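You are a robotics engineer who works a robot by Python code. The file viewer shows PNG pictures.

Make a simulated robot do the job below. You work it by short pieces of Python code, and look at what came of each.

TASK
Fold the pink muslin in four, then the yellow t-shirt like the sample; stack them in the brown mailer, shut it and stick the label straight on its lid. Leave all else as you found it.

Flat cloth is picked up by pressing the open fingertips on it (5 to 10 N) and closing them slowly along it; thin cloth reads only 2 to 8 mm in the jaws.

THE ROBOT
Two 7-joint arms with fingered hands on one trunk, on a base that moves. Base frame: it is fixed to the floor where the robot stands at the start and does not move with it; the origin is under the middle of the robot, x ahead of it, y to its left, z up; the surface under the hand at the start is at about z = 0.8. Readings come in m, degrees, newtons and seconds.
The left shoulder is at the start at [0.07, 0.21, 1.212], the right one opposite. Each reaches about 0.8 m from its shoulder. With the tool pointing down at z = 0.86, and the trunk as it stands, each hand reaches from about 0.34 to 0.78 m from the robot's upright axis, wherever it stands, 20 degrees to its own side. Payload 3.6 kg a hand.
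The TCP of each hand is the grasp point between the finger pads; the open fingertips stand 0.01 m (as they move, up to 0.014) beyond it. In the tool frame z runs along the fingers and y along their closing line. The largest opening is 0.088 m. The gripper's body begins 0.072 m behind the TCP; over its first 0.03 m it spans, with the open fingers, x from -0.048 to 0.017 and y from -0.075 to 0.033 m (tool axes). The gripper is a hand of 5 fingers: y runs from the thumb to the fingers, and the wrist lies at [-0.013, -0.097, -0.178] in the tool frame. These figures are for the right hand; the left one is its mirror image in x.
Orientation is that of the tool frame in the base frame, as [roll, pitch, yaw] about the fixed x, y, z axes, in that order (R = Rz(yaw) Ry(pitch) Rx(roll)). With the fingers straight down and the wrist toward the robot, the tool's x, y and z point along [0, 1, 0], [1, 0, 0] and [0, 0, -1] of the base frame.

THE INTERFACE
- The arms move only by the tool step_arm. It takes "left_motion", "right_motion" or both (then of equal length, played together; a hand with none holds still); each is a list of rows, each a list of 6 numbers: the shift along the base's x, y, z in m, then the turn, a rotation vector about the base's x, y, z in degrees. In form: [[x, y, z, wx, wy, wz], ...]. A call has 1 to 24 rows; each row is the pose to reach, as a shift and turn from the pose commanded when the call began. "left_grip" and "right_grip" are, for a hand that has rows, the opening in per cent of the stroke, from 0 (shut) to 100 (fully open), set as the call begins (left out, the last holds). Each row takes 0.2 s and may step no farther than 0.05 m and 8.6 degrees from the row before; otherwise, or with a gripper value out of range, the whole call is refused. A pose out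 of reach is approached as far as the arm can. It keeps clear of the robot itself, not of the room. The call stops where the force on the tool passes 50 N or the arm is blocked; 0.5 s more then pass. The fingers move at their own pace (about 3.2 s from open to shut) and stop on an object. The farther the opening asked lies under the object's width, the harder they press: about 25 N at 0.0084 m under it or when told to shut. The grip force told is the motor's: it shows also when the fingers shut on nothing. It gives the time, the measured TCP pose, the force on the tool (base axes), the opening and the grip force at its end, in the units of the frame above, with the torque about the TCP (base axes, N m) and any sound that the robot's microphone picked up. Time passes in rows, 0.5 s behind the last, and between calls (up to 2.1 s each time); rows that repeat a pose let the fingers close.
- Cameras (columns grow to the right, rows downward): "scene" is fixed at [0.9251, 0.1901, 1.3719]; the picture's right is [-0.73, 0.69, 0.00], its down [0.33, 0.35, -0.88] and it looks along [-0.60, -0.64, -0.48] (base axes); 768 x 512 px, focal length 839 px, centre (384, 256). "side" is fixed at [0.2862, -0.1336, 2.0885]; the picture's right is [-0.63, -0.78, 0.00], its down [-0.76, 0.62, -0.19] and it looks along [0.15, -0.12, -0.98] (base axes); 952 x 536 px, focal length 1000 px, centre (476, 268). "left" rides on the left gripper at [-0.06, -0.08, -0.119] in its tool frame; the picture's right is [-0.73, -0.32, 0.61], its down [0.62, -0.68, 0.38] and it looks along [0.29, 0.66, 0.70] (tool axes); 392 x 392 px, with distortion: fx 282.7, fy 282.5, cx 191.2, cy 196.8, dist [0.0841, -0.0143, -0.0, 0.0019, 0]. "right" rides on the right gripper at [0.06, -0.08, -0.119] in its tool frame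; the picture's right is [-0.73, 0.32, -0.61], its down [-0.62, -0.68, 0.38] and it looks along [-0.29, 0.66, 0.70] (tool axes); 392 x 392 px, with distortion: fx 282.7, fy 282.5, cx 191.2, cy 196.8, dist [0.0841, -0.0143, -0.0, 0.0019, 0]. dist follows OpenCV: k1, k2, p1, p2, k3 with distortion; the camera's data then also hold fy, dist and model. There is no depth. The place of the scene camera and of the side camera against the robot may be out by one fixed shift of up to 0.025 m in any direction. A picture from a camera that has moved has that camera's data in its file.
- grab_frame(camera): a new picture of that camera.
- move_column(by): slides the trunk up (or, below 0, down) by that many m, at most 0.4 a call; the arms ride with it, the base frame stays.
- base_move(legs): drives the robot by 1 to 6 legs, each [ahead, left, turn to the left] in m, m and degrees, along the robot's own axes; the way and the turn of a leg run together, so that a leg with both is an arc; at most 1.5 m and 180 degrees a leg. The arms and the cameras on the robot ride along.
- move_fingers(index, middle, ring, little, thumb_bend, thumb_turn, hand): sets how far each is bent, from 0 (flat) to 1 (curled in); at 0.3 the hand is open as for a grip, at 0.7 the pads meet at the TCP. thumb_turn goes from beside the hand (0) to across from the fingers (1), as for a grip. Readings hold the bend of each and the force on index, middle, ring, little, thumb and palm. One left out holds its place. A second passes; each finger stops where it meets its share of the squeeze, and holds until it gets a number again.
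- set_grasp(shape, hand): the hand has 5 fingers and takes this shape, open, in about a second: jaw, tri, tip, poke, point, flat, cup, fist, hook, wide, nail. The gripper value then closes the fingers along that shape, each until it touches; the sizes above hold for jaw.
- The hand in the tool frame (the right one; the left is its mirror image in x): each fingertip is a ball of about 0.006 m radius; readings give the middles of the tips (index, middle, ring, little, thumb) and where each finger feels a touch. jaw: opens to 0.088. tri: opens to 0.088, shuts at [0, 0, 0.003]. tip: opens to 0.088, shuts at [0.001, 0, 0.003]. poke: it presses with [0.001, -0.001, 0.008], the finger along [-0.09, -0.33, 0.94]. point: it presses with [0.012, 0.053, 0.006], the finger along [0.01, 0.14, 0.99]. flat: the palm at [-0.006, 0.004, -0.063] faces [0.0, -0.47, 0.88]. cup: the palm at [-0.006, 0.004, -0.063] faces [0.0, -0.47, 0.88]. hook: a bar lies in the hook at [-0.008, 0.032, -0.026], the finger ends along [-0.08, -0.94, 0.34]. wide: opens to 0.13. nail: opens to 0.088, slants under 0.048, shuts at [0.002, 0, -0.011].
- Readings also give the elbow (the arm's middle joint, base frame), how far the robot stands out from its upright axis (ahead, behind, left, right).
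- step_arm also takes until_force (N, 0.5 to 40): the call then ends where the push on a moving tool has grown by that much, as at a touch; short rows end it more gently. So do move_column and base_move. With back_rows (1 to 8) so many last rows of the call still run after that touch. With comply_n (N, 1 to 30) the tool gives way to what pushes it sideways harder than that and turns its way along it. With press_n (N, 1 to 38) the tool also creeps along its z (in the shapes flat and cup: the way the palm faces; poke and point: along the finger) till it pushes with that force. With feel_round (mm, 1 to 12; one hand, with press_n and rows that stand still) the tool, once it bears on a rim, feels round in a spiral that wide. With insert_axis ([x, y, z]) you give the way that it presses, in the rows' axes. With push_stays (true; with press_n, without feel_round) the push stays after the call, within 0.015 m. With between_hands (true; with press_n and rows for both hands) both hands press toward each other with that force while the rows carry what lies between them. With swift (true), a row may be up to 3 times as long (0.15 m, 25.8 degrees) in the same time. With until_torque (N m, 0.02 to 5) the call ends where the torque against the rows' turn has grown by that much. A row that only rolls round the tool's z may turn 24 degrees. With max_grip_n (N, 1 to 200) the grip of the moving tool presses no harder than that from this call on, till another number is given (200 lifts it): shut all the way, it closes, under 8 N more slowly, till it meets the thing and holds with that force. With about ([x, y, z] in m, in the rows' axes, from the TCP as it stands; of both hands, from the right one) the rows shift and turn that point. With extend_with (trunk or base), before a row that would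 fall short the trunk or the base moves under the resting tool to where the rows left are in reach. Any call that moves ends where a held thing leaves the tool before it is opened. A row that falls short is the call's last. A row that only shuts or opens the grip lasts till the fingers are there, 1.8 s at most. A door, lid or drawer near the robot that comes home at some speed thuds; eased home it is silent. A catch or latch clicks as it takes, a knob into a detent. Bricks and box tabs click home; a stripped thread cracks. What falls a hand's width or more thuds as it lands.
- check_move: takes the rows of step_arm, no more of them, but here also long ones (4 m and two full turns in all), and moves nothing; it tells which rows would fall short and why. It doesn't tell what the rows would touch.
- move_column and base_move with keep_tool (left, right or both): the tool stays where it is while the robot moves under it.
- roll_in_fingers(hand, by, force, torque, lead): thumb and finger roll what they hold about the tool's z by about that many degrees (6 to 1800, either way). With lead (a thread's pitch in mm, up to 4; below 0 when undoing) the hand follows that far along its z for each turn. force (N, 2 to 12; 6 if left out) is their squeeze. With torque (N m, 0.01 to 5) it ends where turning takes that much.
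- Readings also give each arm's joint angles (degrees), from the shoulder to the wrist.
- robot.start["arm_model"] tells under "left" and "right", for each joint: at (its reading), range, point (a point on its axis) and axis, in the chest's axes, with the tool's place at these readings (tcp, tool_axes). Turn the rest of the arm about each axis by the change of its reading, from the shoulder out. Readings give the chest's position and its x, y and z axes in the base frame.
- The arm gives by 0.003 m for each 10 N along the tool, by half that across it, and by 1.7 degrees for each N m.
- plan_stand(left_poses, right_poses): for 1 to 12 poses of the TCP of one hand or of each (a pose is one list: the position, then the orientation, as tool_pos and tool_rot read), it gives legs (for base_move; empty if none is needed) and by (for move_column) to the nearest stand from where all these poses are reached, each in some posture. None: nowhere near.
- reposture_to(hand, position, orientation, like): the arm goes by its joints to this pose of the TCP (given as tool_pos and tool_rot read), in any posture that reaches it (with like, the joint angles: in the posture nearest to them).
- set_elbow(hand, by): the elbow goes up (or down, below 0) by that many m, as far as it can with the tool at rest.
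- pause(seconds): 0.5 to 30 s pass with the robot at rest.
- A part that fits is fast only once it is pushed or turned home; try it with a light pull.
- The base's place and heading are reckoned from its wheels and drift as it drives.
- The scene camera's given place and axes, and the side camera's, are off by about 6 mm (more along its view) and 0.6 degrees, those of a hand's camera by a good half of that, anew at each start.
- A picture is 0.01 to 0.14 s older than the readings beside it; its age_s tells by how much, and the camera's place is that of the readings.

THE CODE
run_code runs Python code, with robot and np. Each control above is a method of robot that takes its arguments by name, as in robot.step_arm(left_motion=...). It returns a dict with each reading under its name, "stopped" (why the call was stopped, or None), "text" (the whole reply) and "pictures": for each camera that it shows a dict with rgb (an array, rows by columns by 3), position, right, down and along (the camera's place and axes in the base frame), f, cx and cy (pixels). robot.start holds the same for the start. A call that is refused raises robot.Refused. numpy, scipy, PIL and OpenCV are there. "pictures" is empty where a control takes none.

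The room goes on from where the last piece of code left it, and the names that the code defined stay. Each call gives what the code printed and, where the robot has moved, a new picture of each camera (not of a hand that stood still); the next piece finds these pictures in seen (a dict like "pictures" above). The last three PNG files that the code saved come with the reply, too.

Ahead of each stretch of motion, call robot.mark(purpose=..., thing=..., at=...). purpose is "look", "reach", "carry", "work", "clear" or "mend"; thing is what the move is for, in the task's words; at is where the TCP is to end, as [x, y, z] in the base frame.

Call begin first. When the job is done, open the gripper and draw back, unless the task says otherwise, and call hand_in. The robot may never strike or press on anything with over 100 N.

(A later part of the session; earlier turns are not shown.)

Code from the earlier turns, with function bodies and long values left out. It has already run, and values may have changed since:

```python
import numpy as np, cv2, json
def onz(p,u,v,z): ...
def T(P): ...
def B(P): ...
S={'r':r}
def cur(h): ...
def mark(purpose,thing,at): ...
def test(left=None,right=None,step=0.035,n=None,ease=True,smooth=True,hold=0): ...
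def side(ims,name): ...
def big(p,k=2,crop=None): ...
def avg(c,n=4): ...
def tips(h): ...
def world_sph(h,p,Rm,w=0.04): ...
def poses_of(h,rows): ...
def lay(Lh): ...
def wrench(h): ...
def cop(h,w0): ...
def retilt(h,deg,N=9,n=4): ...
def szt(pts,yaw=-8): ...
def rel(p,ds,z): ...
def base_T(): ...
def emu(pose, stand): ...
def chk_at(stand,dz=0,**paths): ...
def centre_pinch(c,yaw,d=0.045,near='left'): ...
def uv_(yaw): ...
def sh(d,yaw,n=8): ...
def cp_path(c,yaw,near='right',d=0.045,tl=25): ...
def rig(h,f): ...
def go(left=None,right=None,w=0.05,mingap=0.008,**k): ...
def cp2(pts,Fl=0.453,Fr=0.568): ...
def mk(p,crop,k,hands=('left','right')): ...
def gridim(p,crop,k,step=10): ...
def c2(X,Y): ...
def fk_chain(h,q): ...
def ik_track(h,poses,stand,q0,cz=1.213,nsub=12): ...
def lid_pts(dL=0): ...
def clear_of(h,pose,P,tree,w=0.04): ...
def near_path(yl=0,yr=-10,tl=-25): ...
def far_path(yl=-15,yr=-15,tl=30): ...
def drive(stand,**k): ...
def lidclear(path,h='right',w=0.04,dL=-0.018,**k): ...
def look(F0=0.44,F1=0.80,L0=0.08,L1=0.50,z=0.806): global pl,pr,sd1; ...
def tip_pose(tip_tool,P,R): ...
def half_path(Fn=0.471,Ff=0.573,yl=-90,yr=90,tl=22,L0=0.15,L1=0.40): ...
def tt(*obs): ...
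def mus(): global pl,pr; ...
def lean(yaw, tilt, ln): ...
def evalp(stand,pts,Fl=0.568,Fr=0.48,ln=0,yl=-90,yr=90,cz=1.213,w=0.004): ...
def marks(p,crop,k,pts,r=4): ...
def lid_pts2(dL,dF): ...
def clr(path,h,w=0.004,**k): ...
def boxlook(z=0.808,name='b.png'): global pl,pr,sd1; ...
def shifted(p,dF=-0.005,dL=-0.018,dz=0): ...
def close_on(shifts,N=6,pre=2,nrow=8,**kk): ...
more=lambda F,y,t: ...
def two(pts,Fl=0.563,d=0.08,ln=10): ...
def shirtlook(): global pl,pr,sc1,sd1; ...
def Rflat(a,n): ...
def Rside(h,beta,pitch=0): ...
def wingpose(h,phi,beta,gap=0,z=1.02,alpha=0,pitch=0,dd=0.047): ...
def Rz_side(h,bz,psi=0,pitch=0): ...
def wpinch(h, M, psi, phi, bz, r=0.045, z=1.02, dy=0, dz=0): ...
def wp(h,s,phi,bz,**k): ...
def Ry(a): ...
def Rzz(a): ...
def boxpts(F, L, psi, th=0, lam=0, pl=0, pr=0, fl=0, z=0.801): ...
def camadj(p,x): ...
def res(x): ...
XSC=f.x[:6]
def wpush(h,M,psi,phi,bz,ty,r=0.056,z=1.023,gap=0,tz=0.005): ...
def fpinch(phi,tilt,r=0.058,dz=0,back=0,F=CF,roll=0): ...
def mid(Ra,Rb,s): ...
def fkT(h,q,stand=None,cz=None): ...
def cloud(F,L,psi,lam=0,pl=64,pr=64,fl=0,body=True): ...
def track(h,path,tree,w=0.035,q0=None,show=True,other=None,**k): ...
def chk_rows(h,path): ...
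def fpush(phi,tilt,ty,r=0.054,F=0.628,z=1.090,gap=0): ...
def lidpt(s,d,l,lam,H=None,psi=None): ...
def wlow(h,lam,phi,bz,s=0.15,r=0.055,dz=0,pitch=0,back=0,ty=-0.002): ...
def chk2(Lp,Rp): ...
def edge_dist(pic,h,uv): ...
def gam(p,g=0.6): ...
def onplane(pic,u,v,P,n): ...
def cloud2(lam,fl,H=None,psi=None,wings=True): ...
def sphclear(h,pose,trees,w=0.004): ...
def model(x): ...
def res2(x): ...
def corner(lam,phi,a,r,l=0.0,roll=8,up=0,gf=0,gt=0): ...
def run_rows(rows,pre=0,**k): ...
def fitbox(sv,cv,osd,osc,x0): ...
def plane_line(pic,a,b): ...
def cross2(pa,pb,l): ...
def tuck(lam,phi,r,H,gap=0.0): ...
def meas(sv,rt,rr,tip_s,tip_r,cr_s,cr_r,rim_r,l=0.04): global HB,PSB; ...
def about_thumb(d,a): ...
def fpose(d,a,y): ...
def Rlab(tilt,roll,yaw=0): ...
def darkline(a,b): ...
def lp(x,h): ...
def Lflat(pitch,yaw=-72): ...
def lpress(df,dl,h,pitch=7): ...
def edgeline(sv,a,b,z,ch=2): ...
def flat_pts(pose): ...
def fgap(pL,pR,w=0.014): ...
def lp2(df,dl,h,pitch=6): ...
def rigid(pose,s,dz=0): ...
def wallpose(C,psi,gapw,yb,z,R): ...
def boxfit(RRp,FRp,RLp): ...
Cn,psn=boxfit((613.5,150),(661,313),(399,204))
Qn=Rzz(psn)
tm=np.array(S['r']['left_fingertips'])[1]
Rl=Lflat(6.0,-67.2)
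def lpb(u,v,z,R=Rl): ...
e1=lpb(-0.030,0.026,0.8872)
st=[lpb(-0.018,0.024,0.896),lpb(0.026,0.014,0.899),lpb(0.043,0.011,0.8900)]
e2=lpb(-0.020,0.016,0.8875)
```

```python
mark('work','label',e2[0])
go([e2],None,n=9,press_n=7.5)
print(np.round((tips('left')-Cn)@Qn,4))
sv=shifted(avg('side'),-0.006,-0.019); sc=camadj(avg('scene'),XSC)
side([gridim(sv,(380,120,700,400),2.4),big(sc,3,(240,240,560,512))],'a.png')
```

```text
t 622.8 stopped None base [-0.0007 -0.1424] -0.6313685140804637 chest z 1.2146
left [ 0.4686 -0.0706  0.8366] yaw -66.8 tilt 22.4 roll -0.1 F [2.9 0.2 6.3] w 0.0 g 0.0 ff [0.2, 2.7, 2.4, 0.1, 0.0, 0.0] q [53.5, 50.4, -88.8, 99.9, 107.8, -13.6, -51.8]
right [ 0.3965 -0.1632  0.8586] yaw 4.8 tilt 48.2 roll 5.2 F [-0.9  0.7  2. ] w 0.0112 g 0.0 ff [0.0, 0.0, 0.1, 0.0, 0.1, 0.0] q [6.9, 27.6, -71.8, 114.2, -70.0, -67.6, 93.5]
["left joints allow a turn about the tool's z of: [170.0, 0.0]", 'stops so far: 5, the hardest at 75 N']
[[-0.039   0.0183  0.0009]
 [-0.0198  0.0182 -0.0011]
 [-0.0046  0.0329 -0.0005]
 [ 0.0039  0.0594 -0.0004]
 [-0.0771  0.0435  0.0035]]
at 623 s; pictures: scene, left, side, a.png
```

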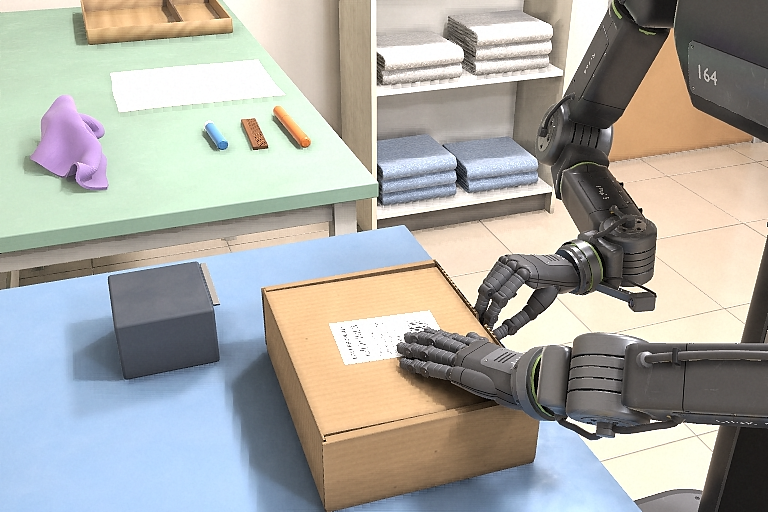

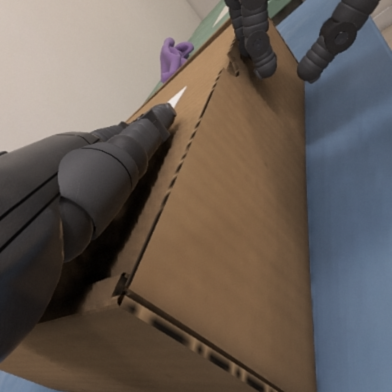

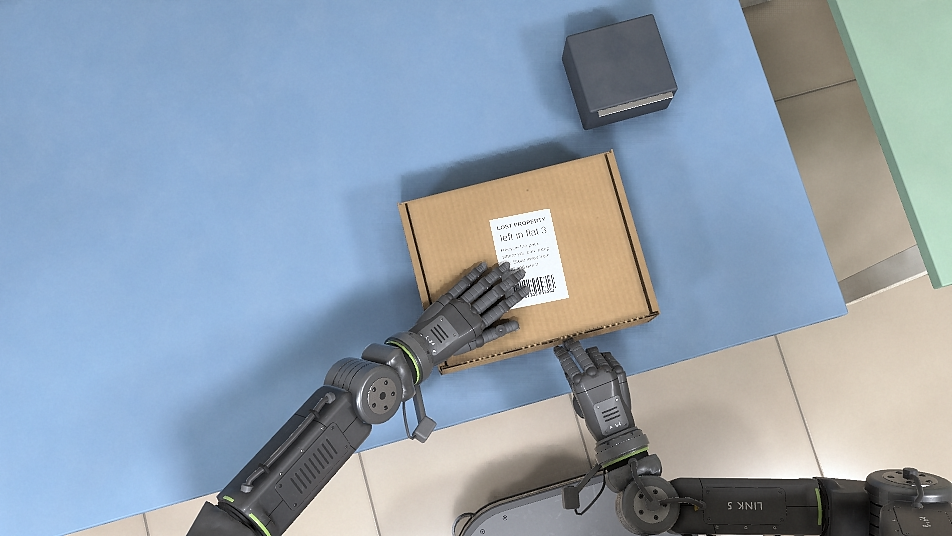

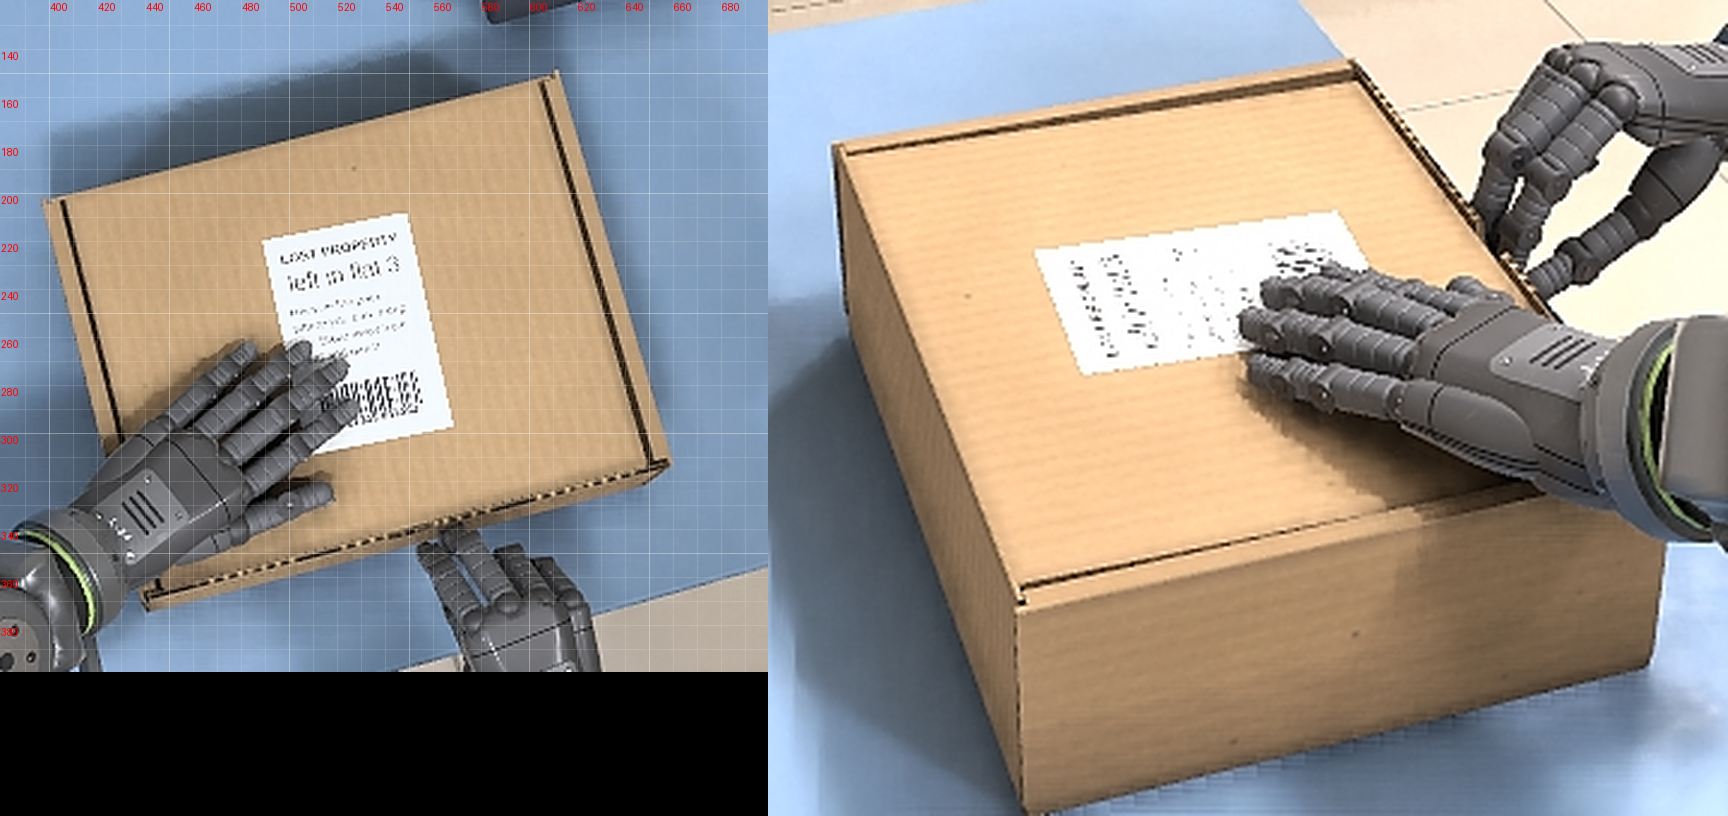

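```python
pL,RL_=cur('left'); pR,RR_=cur('right')
RLe=Lflat(18,-55); RRe=Rlab(36,5,18)
Lp=[(pL+[0,0.004,0.03],RL_),(pL+[-0.015,0.06,0.085],mid(RL_,RLe,0.5)),(pL+[-0.04,0.15,0.115],RLe)]
Rp=[(pR+[-0.028,-0.008,0.016],RR_),(pR+[-0.048,-0.06,0.075],mid(RR_,RRe,0.5)),(pR+[-0.05,-0.15,0.125],RRe)]
rows,ok,t=test(Lp,Rp,step=0.028); print(ok,t,len(rows['left_motion']))
for i,(p,R) in enumerate(poses_of('right',rows['right_motion'])):
    w=min(0.088,0.011+0.0275*(0.2*(i+1)+0.35))
    s_,rad=world_sph('right',p,R,w); q=(s_-Cn)@Qn
    d=np.sqrt(np.maximum(-0.1055-q[:,0],0)**2+np.maximum(np.abs(q[:,1])-0.136,0)**2+np.maximum(q[:,2],0)**2)-rad
    print(i,np.round(p,3),'box gap %.3f'%d.min(),'table gap %.3f'%(s_[:,2]-rad-0.801).min())
```

```text
False ['right hand would fall short: row 6, 7, 8, 9, 10 (row 6: joint 4 at its end (1 is at the shoulder); short by 0.013 m and 1.0 degrees; the last pose is in reach with the trunk moved by 0.1 m; with extend_with the robot looks for a place from which the rows are in reach)'] 10
0 [ 0.386 -0.165  0.863] box gap 0.011 table gap 0.039
1 [ 0.369 -0.171  0.873] box gap 0.025 table gap 0.047
2 [ 0.36  -0.182  0.891] box gap 0.036 table gap 0.063
3 [ 0.353 -0.2    0.911] box gap 0.051 table gap 0.082
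4 [ 0.349 -0.219  0.93 ] box gap 0.067 table gap 0.100
5 [ 0.348 -0.239  0.945] box gap 0.079 table gap 0.114
6 [ 0.347 -0.26   0.959] box gap 0.091 table gap 0.126
7 [ 0.347 -0.283  0.971] box gap 0.103 table gap 0.138
8 [ 0.346 -0.303  0.98 ] box gap 0.112 table gap 0.145
9 [ 0.346 -0.313  0.984] box gap 0.117 table gap 0.148
at 623 s; pictures: scene, side
```

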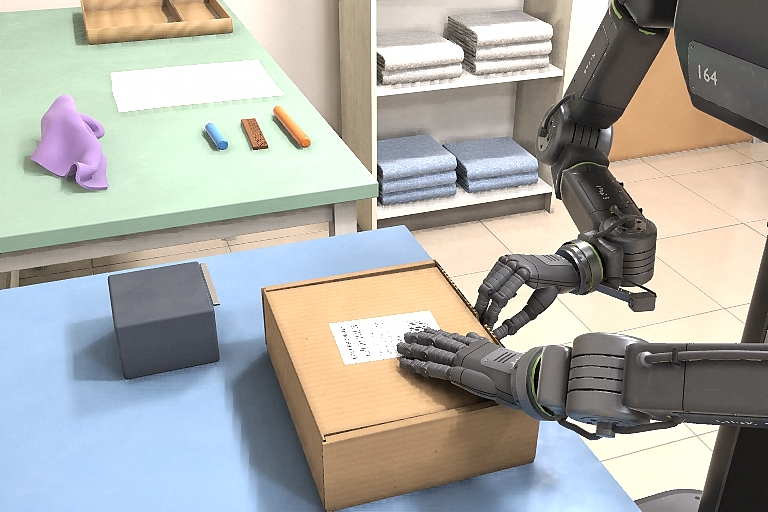

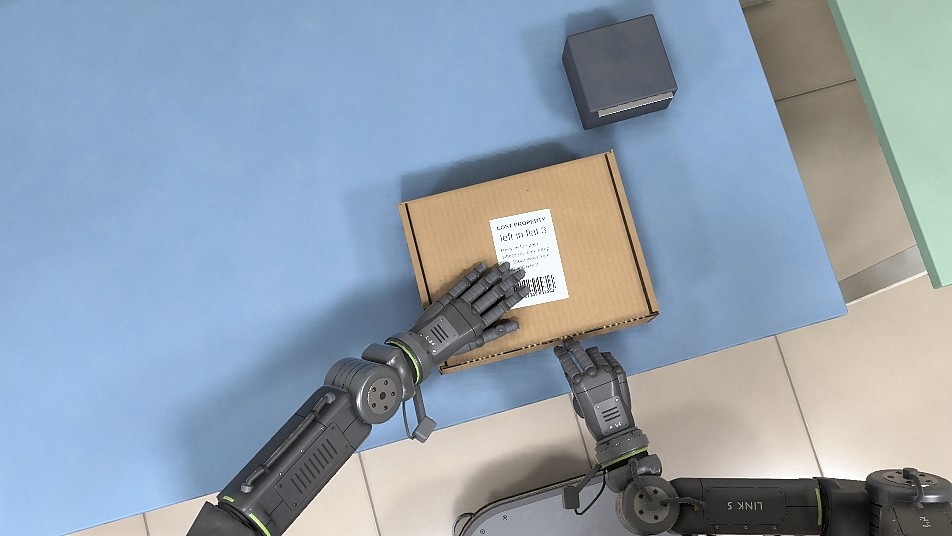

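```python
for end,RRe in [([0.41,-0.40,0.985],Rlab(42,5,30)),([0.43,-0.40,0.99],Rlab(45,5,25)),([0.39,-0.42,0.97],Rlab(45,5,30)),([0.44,-0.36,1.0],Rlab(48,5,20))]:
    end=np.array(end)
    Rp=[(pR+[-0.024,-0.010,0.016],RR_),(np.array([0.378+0.3*(end[0]-0.39),-0.255,0.935]),mid(RR_,RRe,0.5)),(end,RRe)]
    rows,ok,t=test(Lp,Rp,step=0.028); mg=[]
    for i,(p,R) in enumerate(poses_of('right',rows['right_motion'])):
        w=min(0.088,0.011+0.0275*(0.2*(i+1)+0.35))
        s_,rad=world_sph('right',p,R,w); q=(s_-Cn)@Qn
        d=np.sqrt(np.maximum(-0.1055-q[:,0],0)**2+np.maximum(np.abs(q[:,1])-0.136,0)**2+np.maximum(q[:,2],0)**2)-rad
        mg.append(round(float(d.min()),3))
    print(end,ok,[x[:120] for x in t],mg)
```

```text
[ 0.41  -0.4    0.985] True ['every row is in reach'] [0.01, 0.022, 0.022, 0.031, 0.046, 0.051, 0.053, 0.059, 0.073, 0.093, 0.115, 0.131, 0.14]
[ 0.43 -0.4   0.99] True ['every row is in reach'] [0.01, 0.022, 0.022, 0.031, 0.046, 0.045, 0.046, 0.051, 0.067, 0.087, 0.109, 0.126, 0.135]
[ 0.39 -0.42  0.97] True ['every row is in reach'] [0.01, 0.022, 0.024, 0.036, 0.051, 0.056, 0.058, 0.067, 0.084, 0.106, 0.129, 0.144, 0.151]
[ 0.44 -0.36  1.  ] True ['every row is in reach'] [0.01, 0.022, 0.022, 0.03, 0.044, 0.042, 0.043, 0.048, 0.061, 0.08, 0.095, 0.102]
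at 623 s; pictures: scene, side
```

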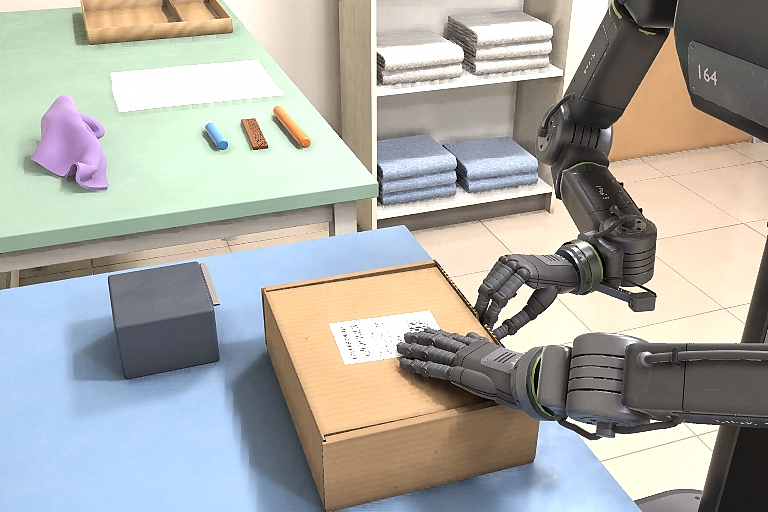

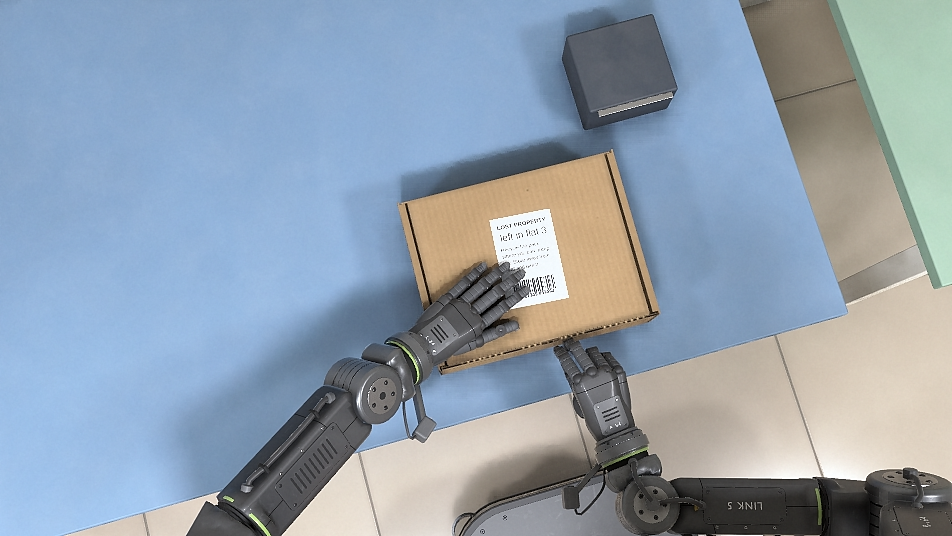

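```python
shelf=[T(onz(sc,u,v,0.0)) for u,v in ((378,232),(553,208))]; green=T(onz(sv,935,288,0.8))
print(np.round(shelf,2),np.round(green,2))
assert max(s_[1] for s_ in shelf)<-1.0
end=np.array([0.41,-0.40,0.985]); RRe=Rlab(42,5,30)
Rp=[(pR+[-0.024,-0.008,0.014],RR_),(np.array([0.384,-0.255,0.935]),mid(RR_,RRe,0.5)),(end,RRe)]
mark('clear','brown mailer',Lp[-1][0])
go(Lp,Rp,step=0.028,right_grip=100)
sv=shifted(avg('side'),-0.006,-0.019); sc=camadj(avg('scene'),XSC)
side([gridim(sv,(380,120,700,400),2.6),big(sc,2.7,(240,240,560,512))],'a.png')
```

```text
[[-0.12 -2.    0.  ]
 [-0.81 -1.97  0.  ]] [ 0.36 -0.66  0.8 ]
t 626.5 stopped None base [-0.0007 -0.1424] -0.6313685140804637 chest z 1.2139
left [0.4283 0.0783 0.9497] yaw -55.2 tilt 9.5 roll -0.1 F [ 0.1 -0.9  0.7] w 0.0 g 0.0 ff [0.0, 0.0, 0.1, 0.0, 0.0, 0.1] q [78.2, 80.4, -98.1, 122.5, 93.7, -29.5, -21.9]
right [ 0.4099 -0.3998  0.9849] yaw 33.4 tilt 41.6 roll 3.9 F [-1.5  1.   2.6] w 0.081 g 0.0 ff [0.0, 0.0, 0.1, 0.0, 0.0, 0.0] q [7.5, 97.4, -49.8, 131.1, -90.5, -26.6, 163.8]
["left joints allow a turn about the tool's z of: [170.0, 0.0]", "right joints allow a turn about the tool's z of: [40.0, -120.0]", 'stops so far: 5, the hardest at 75 N']
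at 628 s; pictures: scene, right, left, side, a.png
```

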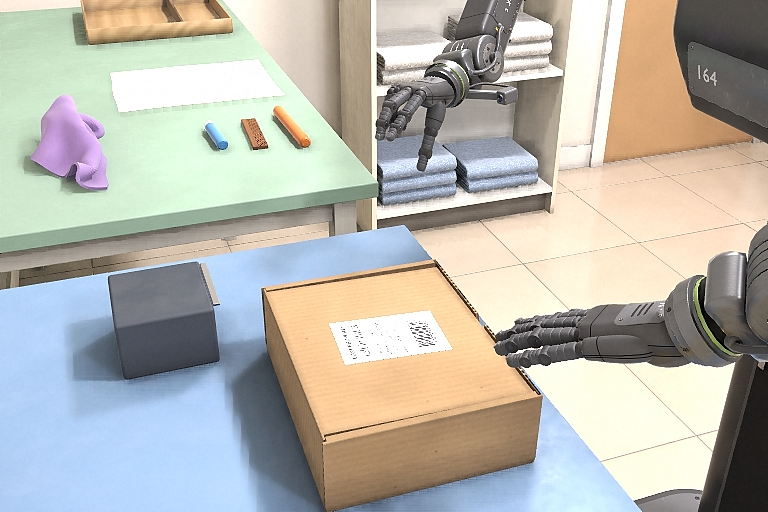

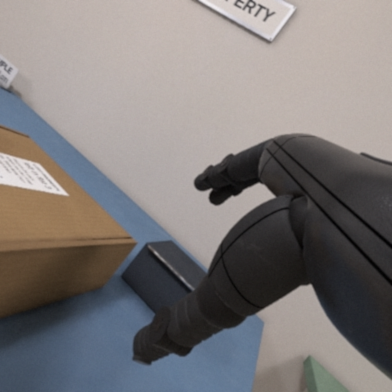

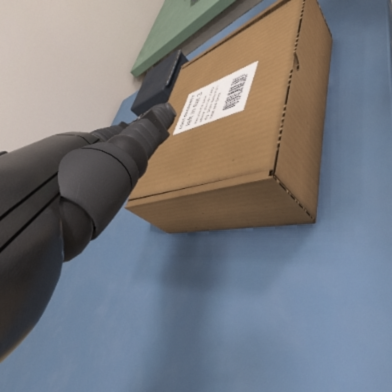

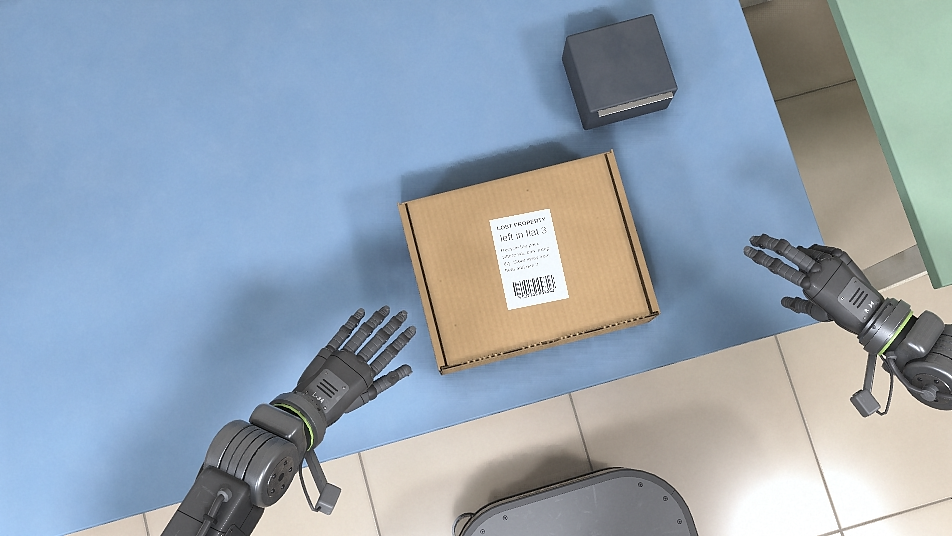

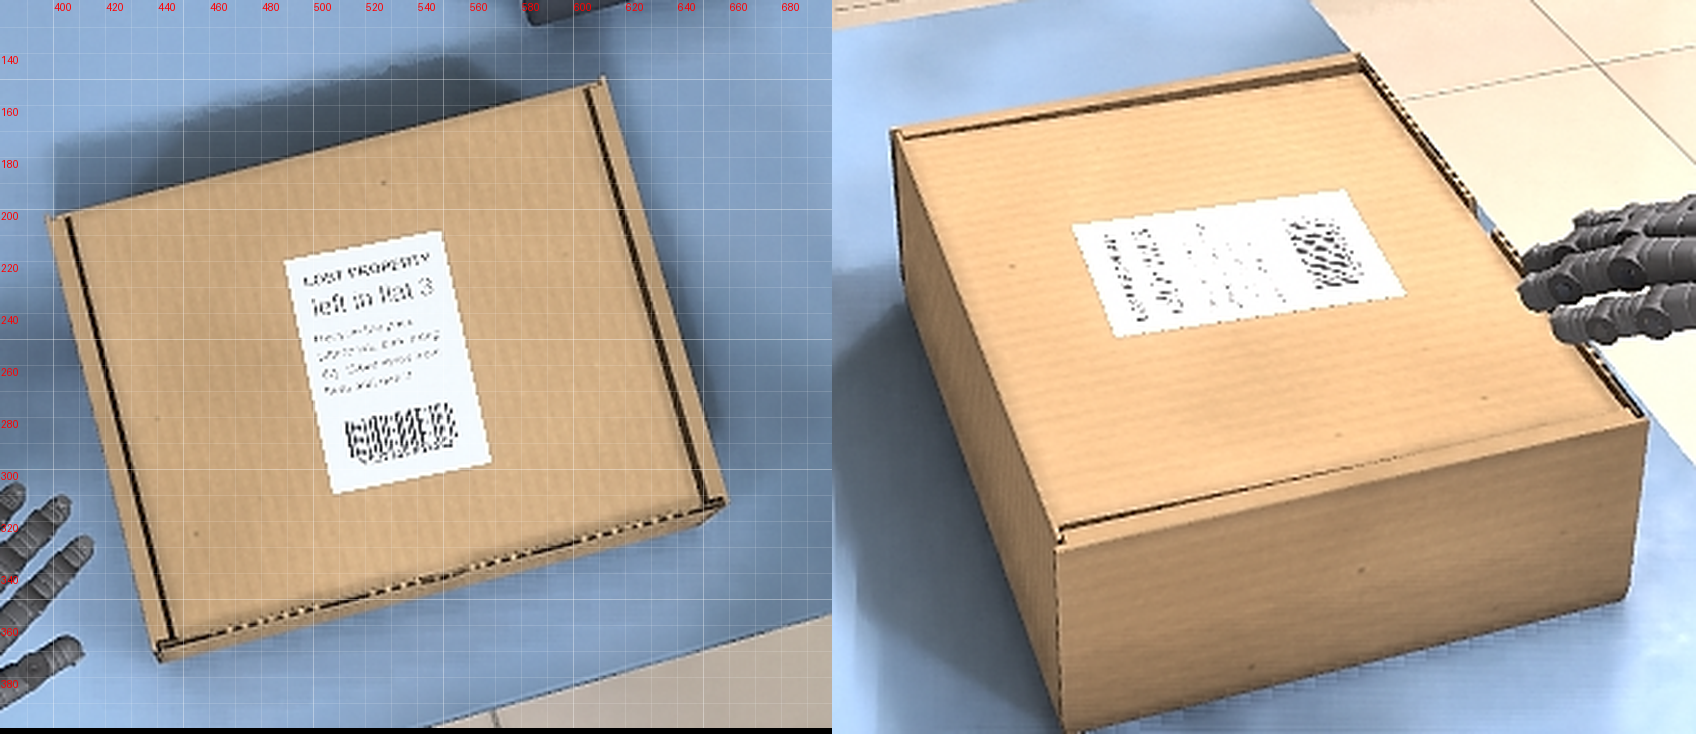

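```python
sv=shifted(avg('side',6),-0.006,-0.019)
Cn,psn=boxfit((612,149),(659.5,312),(397.5,203))
ed=[edgeline(sv,a_,b_,0.884,2)[0] for a_,b_ in (((489,219.5),(549,208)),((549,208),(568.5,297)),((568.5,297),(507.5,309.5)),((507.5,309.5),(489,219.5)))]
print('label edges',ed,'box',psn)
lc_=np.mean([T(onz(sv,*v,0.884)) for v in ((489,219.5),(549,208),(568.5,297),(507.5,309.5))],0); print('label centre in box',np.round((lc_-Cn)@Rzz(psn),4))
s0=robot.start['pictures']; n1=avg('scene',3)
side([big(s0['scene'],1),big(n1,1)],'a.png'); side([big(s0['side'],0.9),big(sv,0.9)],'b.png')
big(avg('left',4),3).save('c.png')
print(np.round(tips('left'),3))
```

```text
{'RR': array([ 0.6304, -0.2943]), 'FR': array([ 0.4183, -0.2892]), 'RL': array([ 0.6354, -0.0185])} C [ 0.5269 -0.1538  0.889 ] psi -1.27 -1.39
label edges [np.float64(-4.32), np.float64(-4.41), np.float64(-4.21), np.float64(-4.27)] box -1.27
label centre in box [-0.0009 -0.0017 -0.005 ]
[[0.465 0.008 0.985]
 [0.484 0.013 0.98 ]
 [0.495 0.03  0.983]
 [0.5   0.057 0.99 ]
 [0.424 0.026 0.998]]
at 632 s; pictures: a.png, b.png, c.png
```

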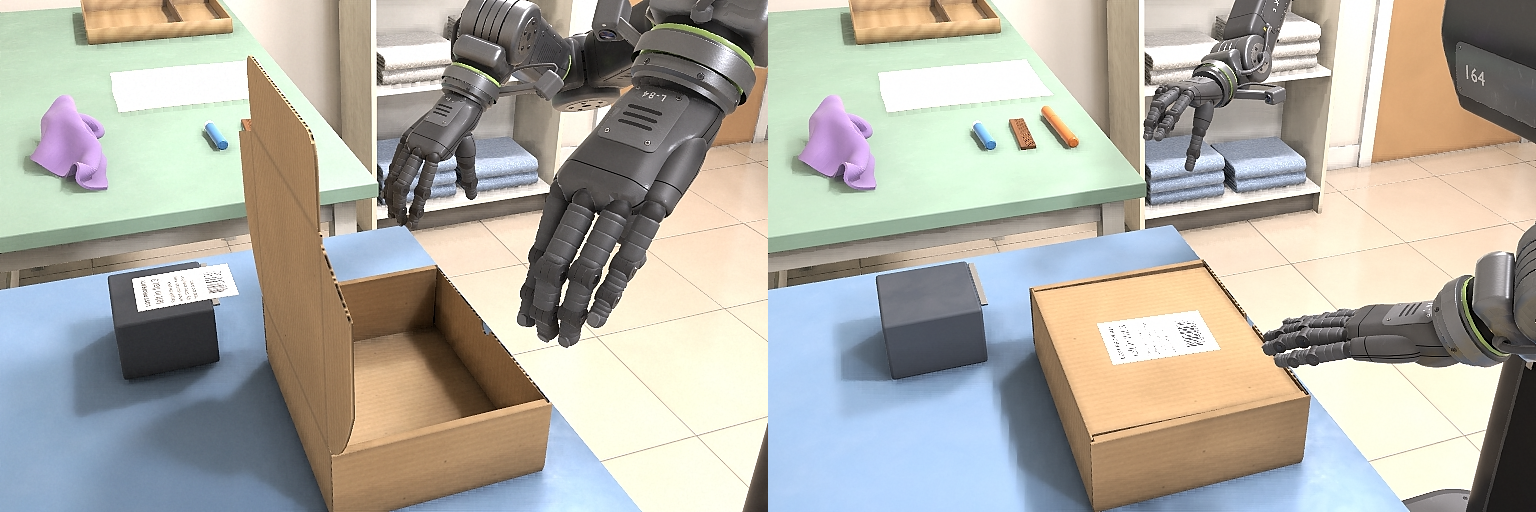

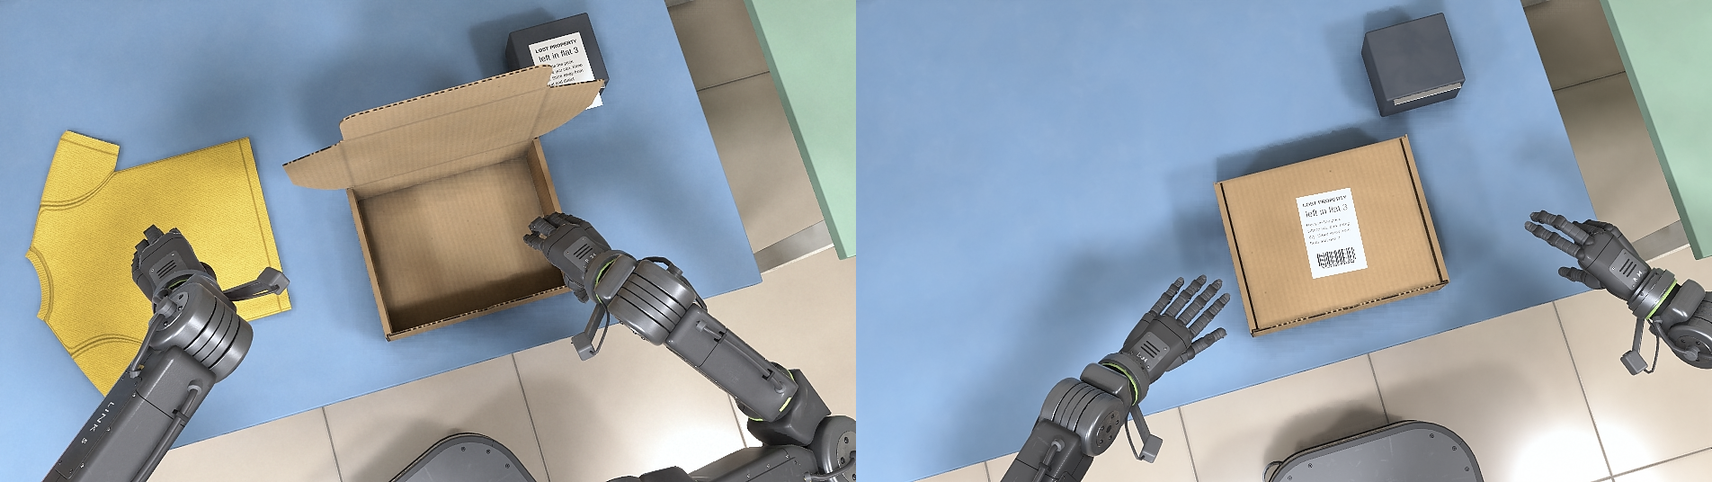

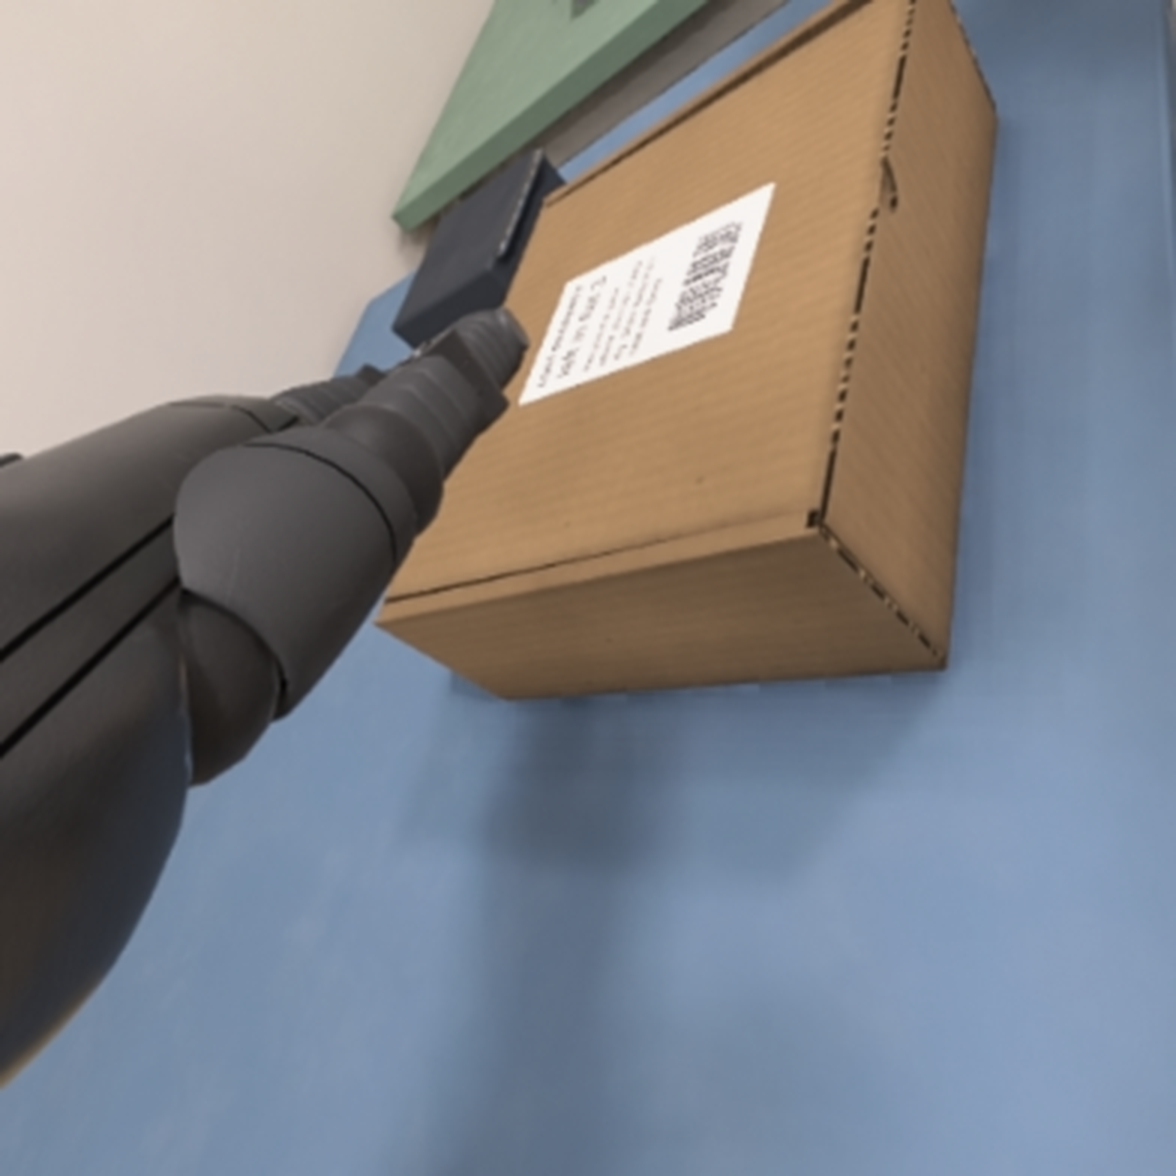

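Request:
hand_in()

```text
Handed in.
```

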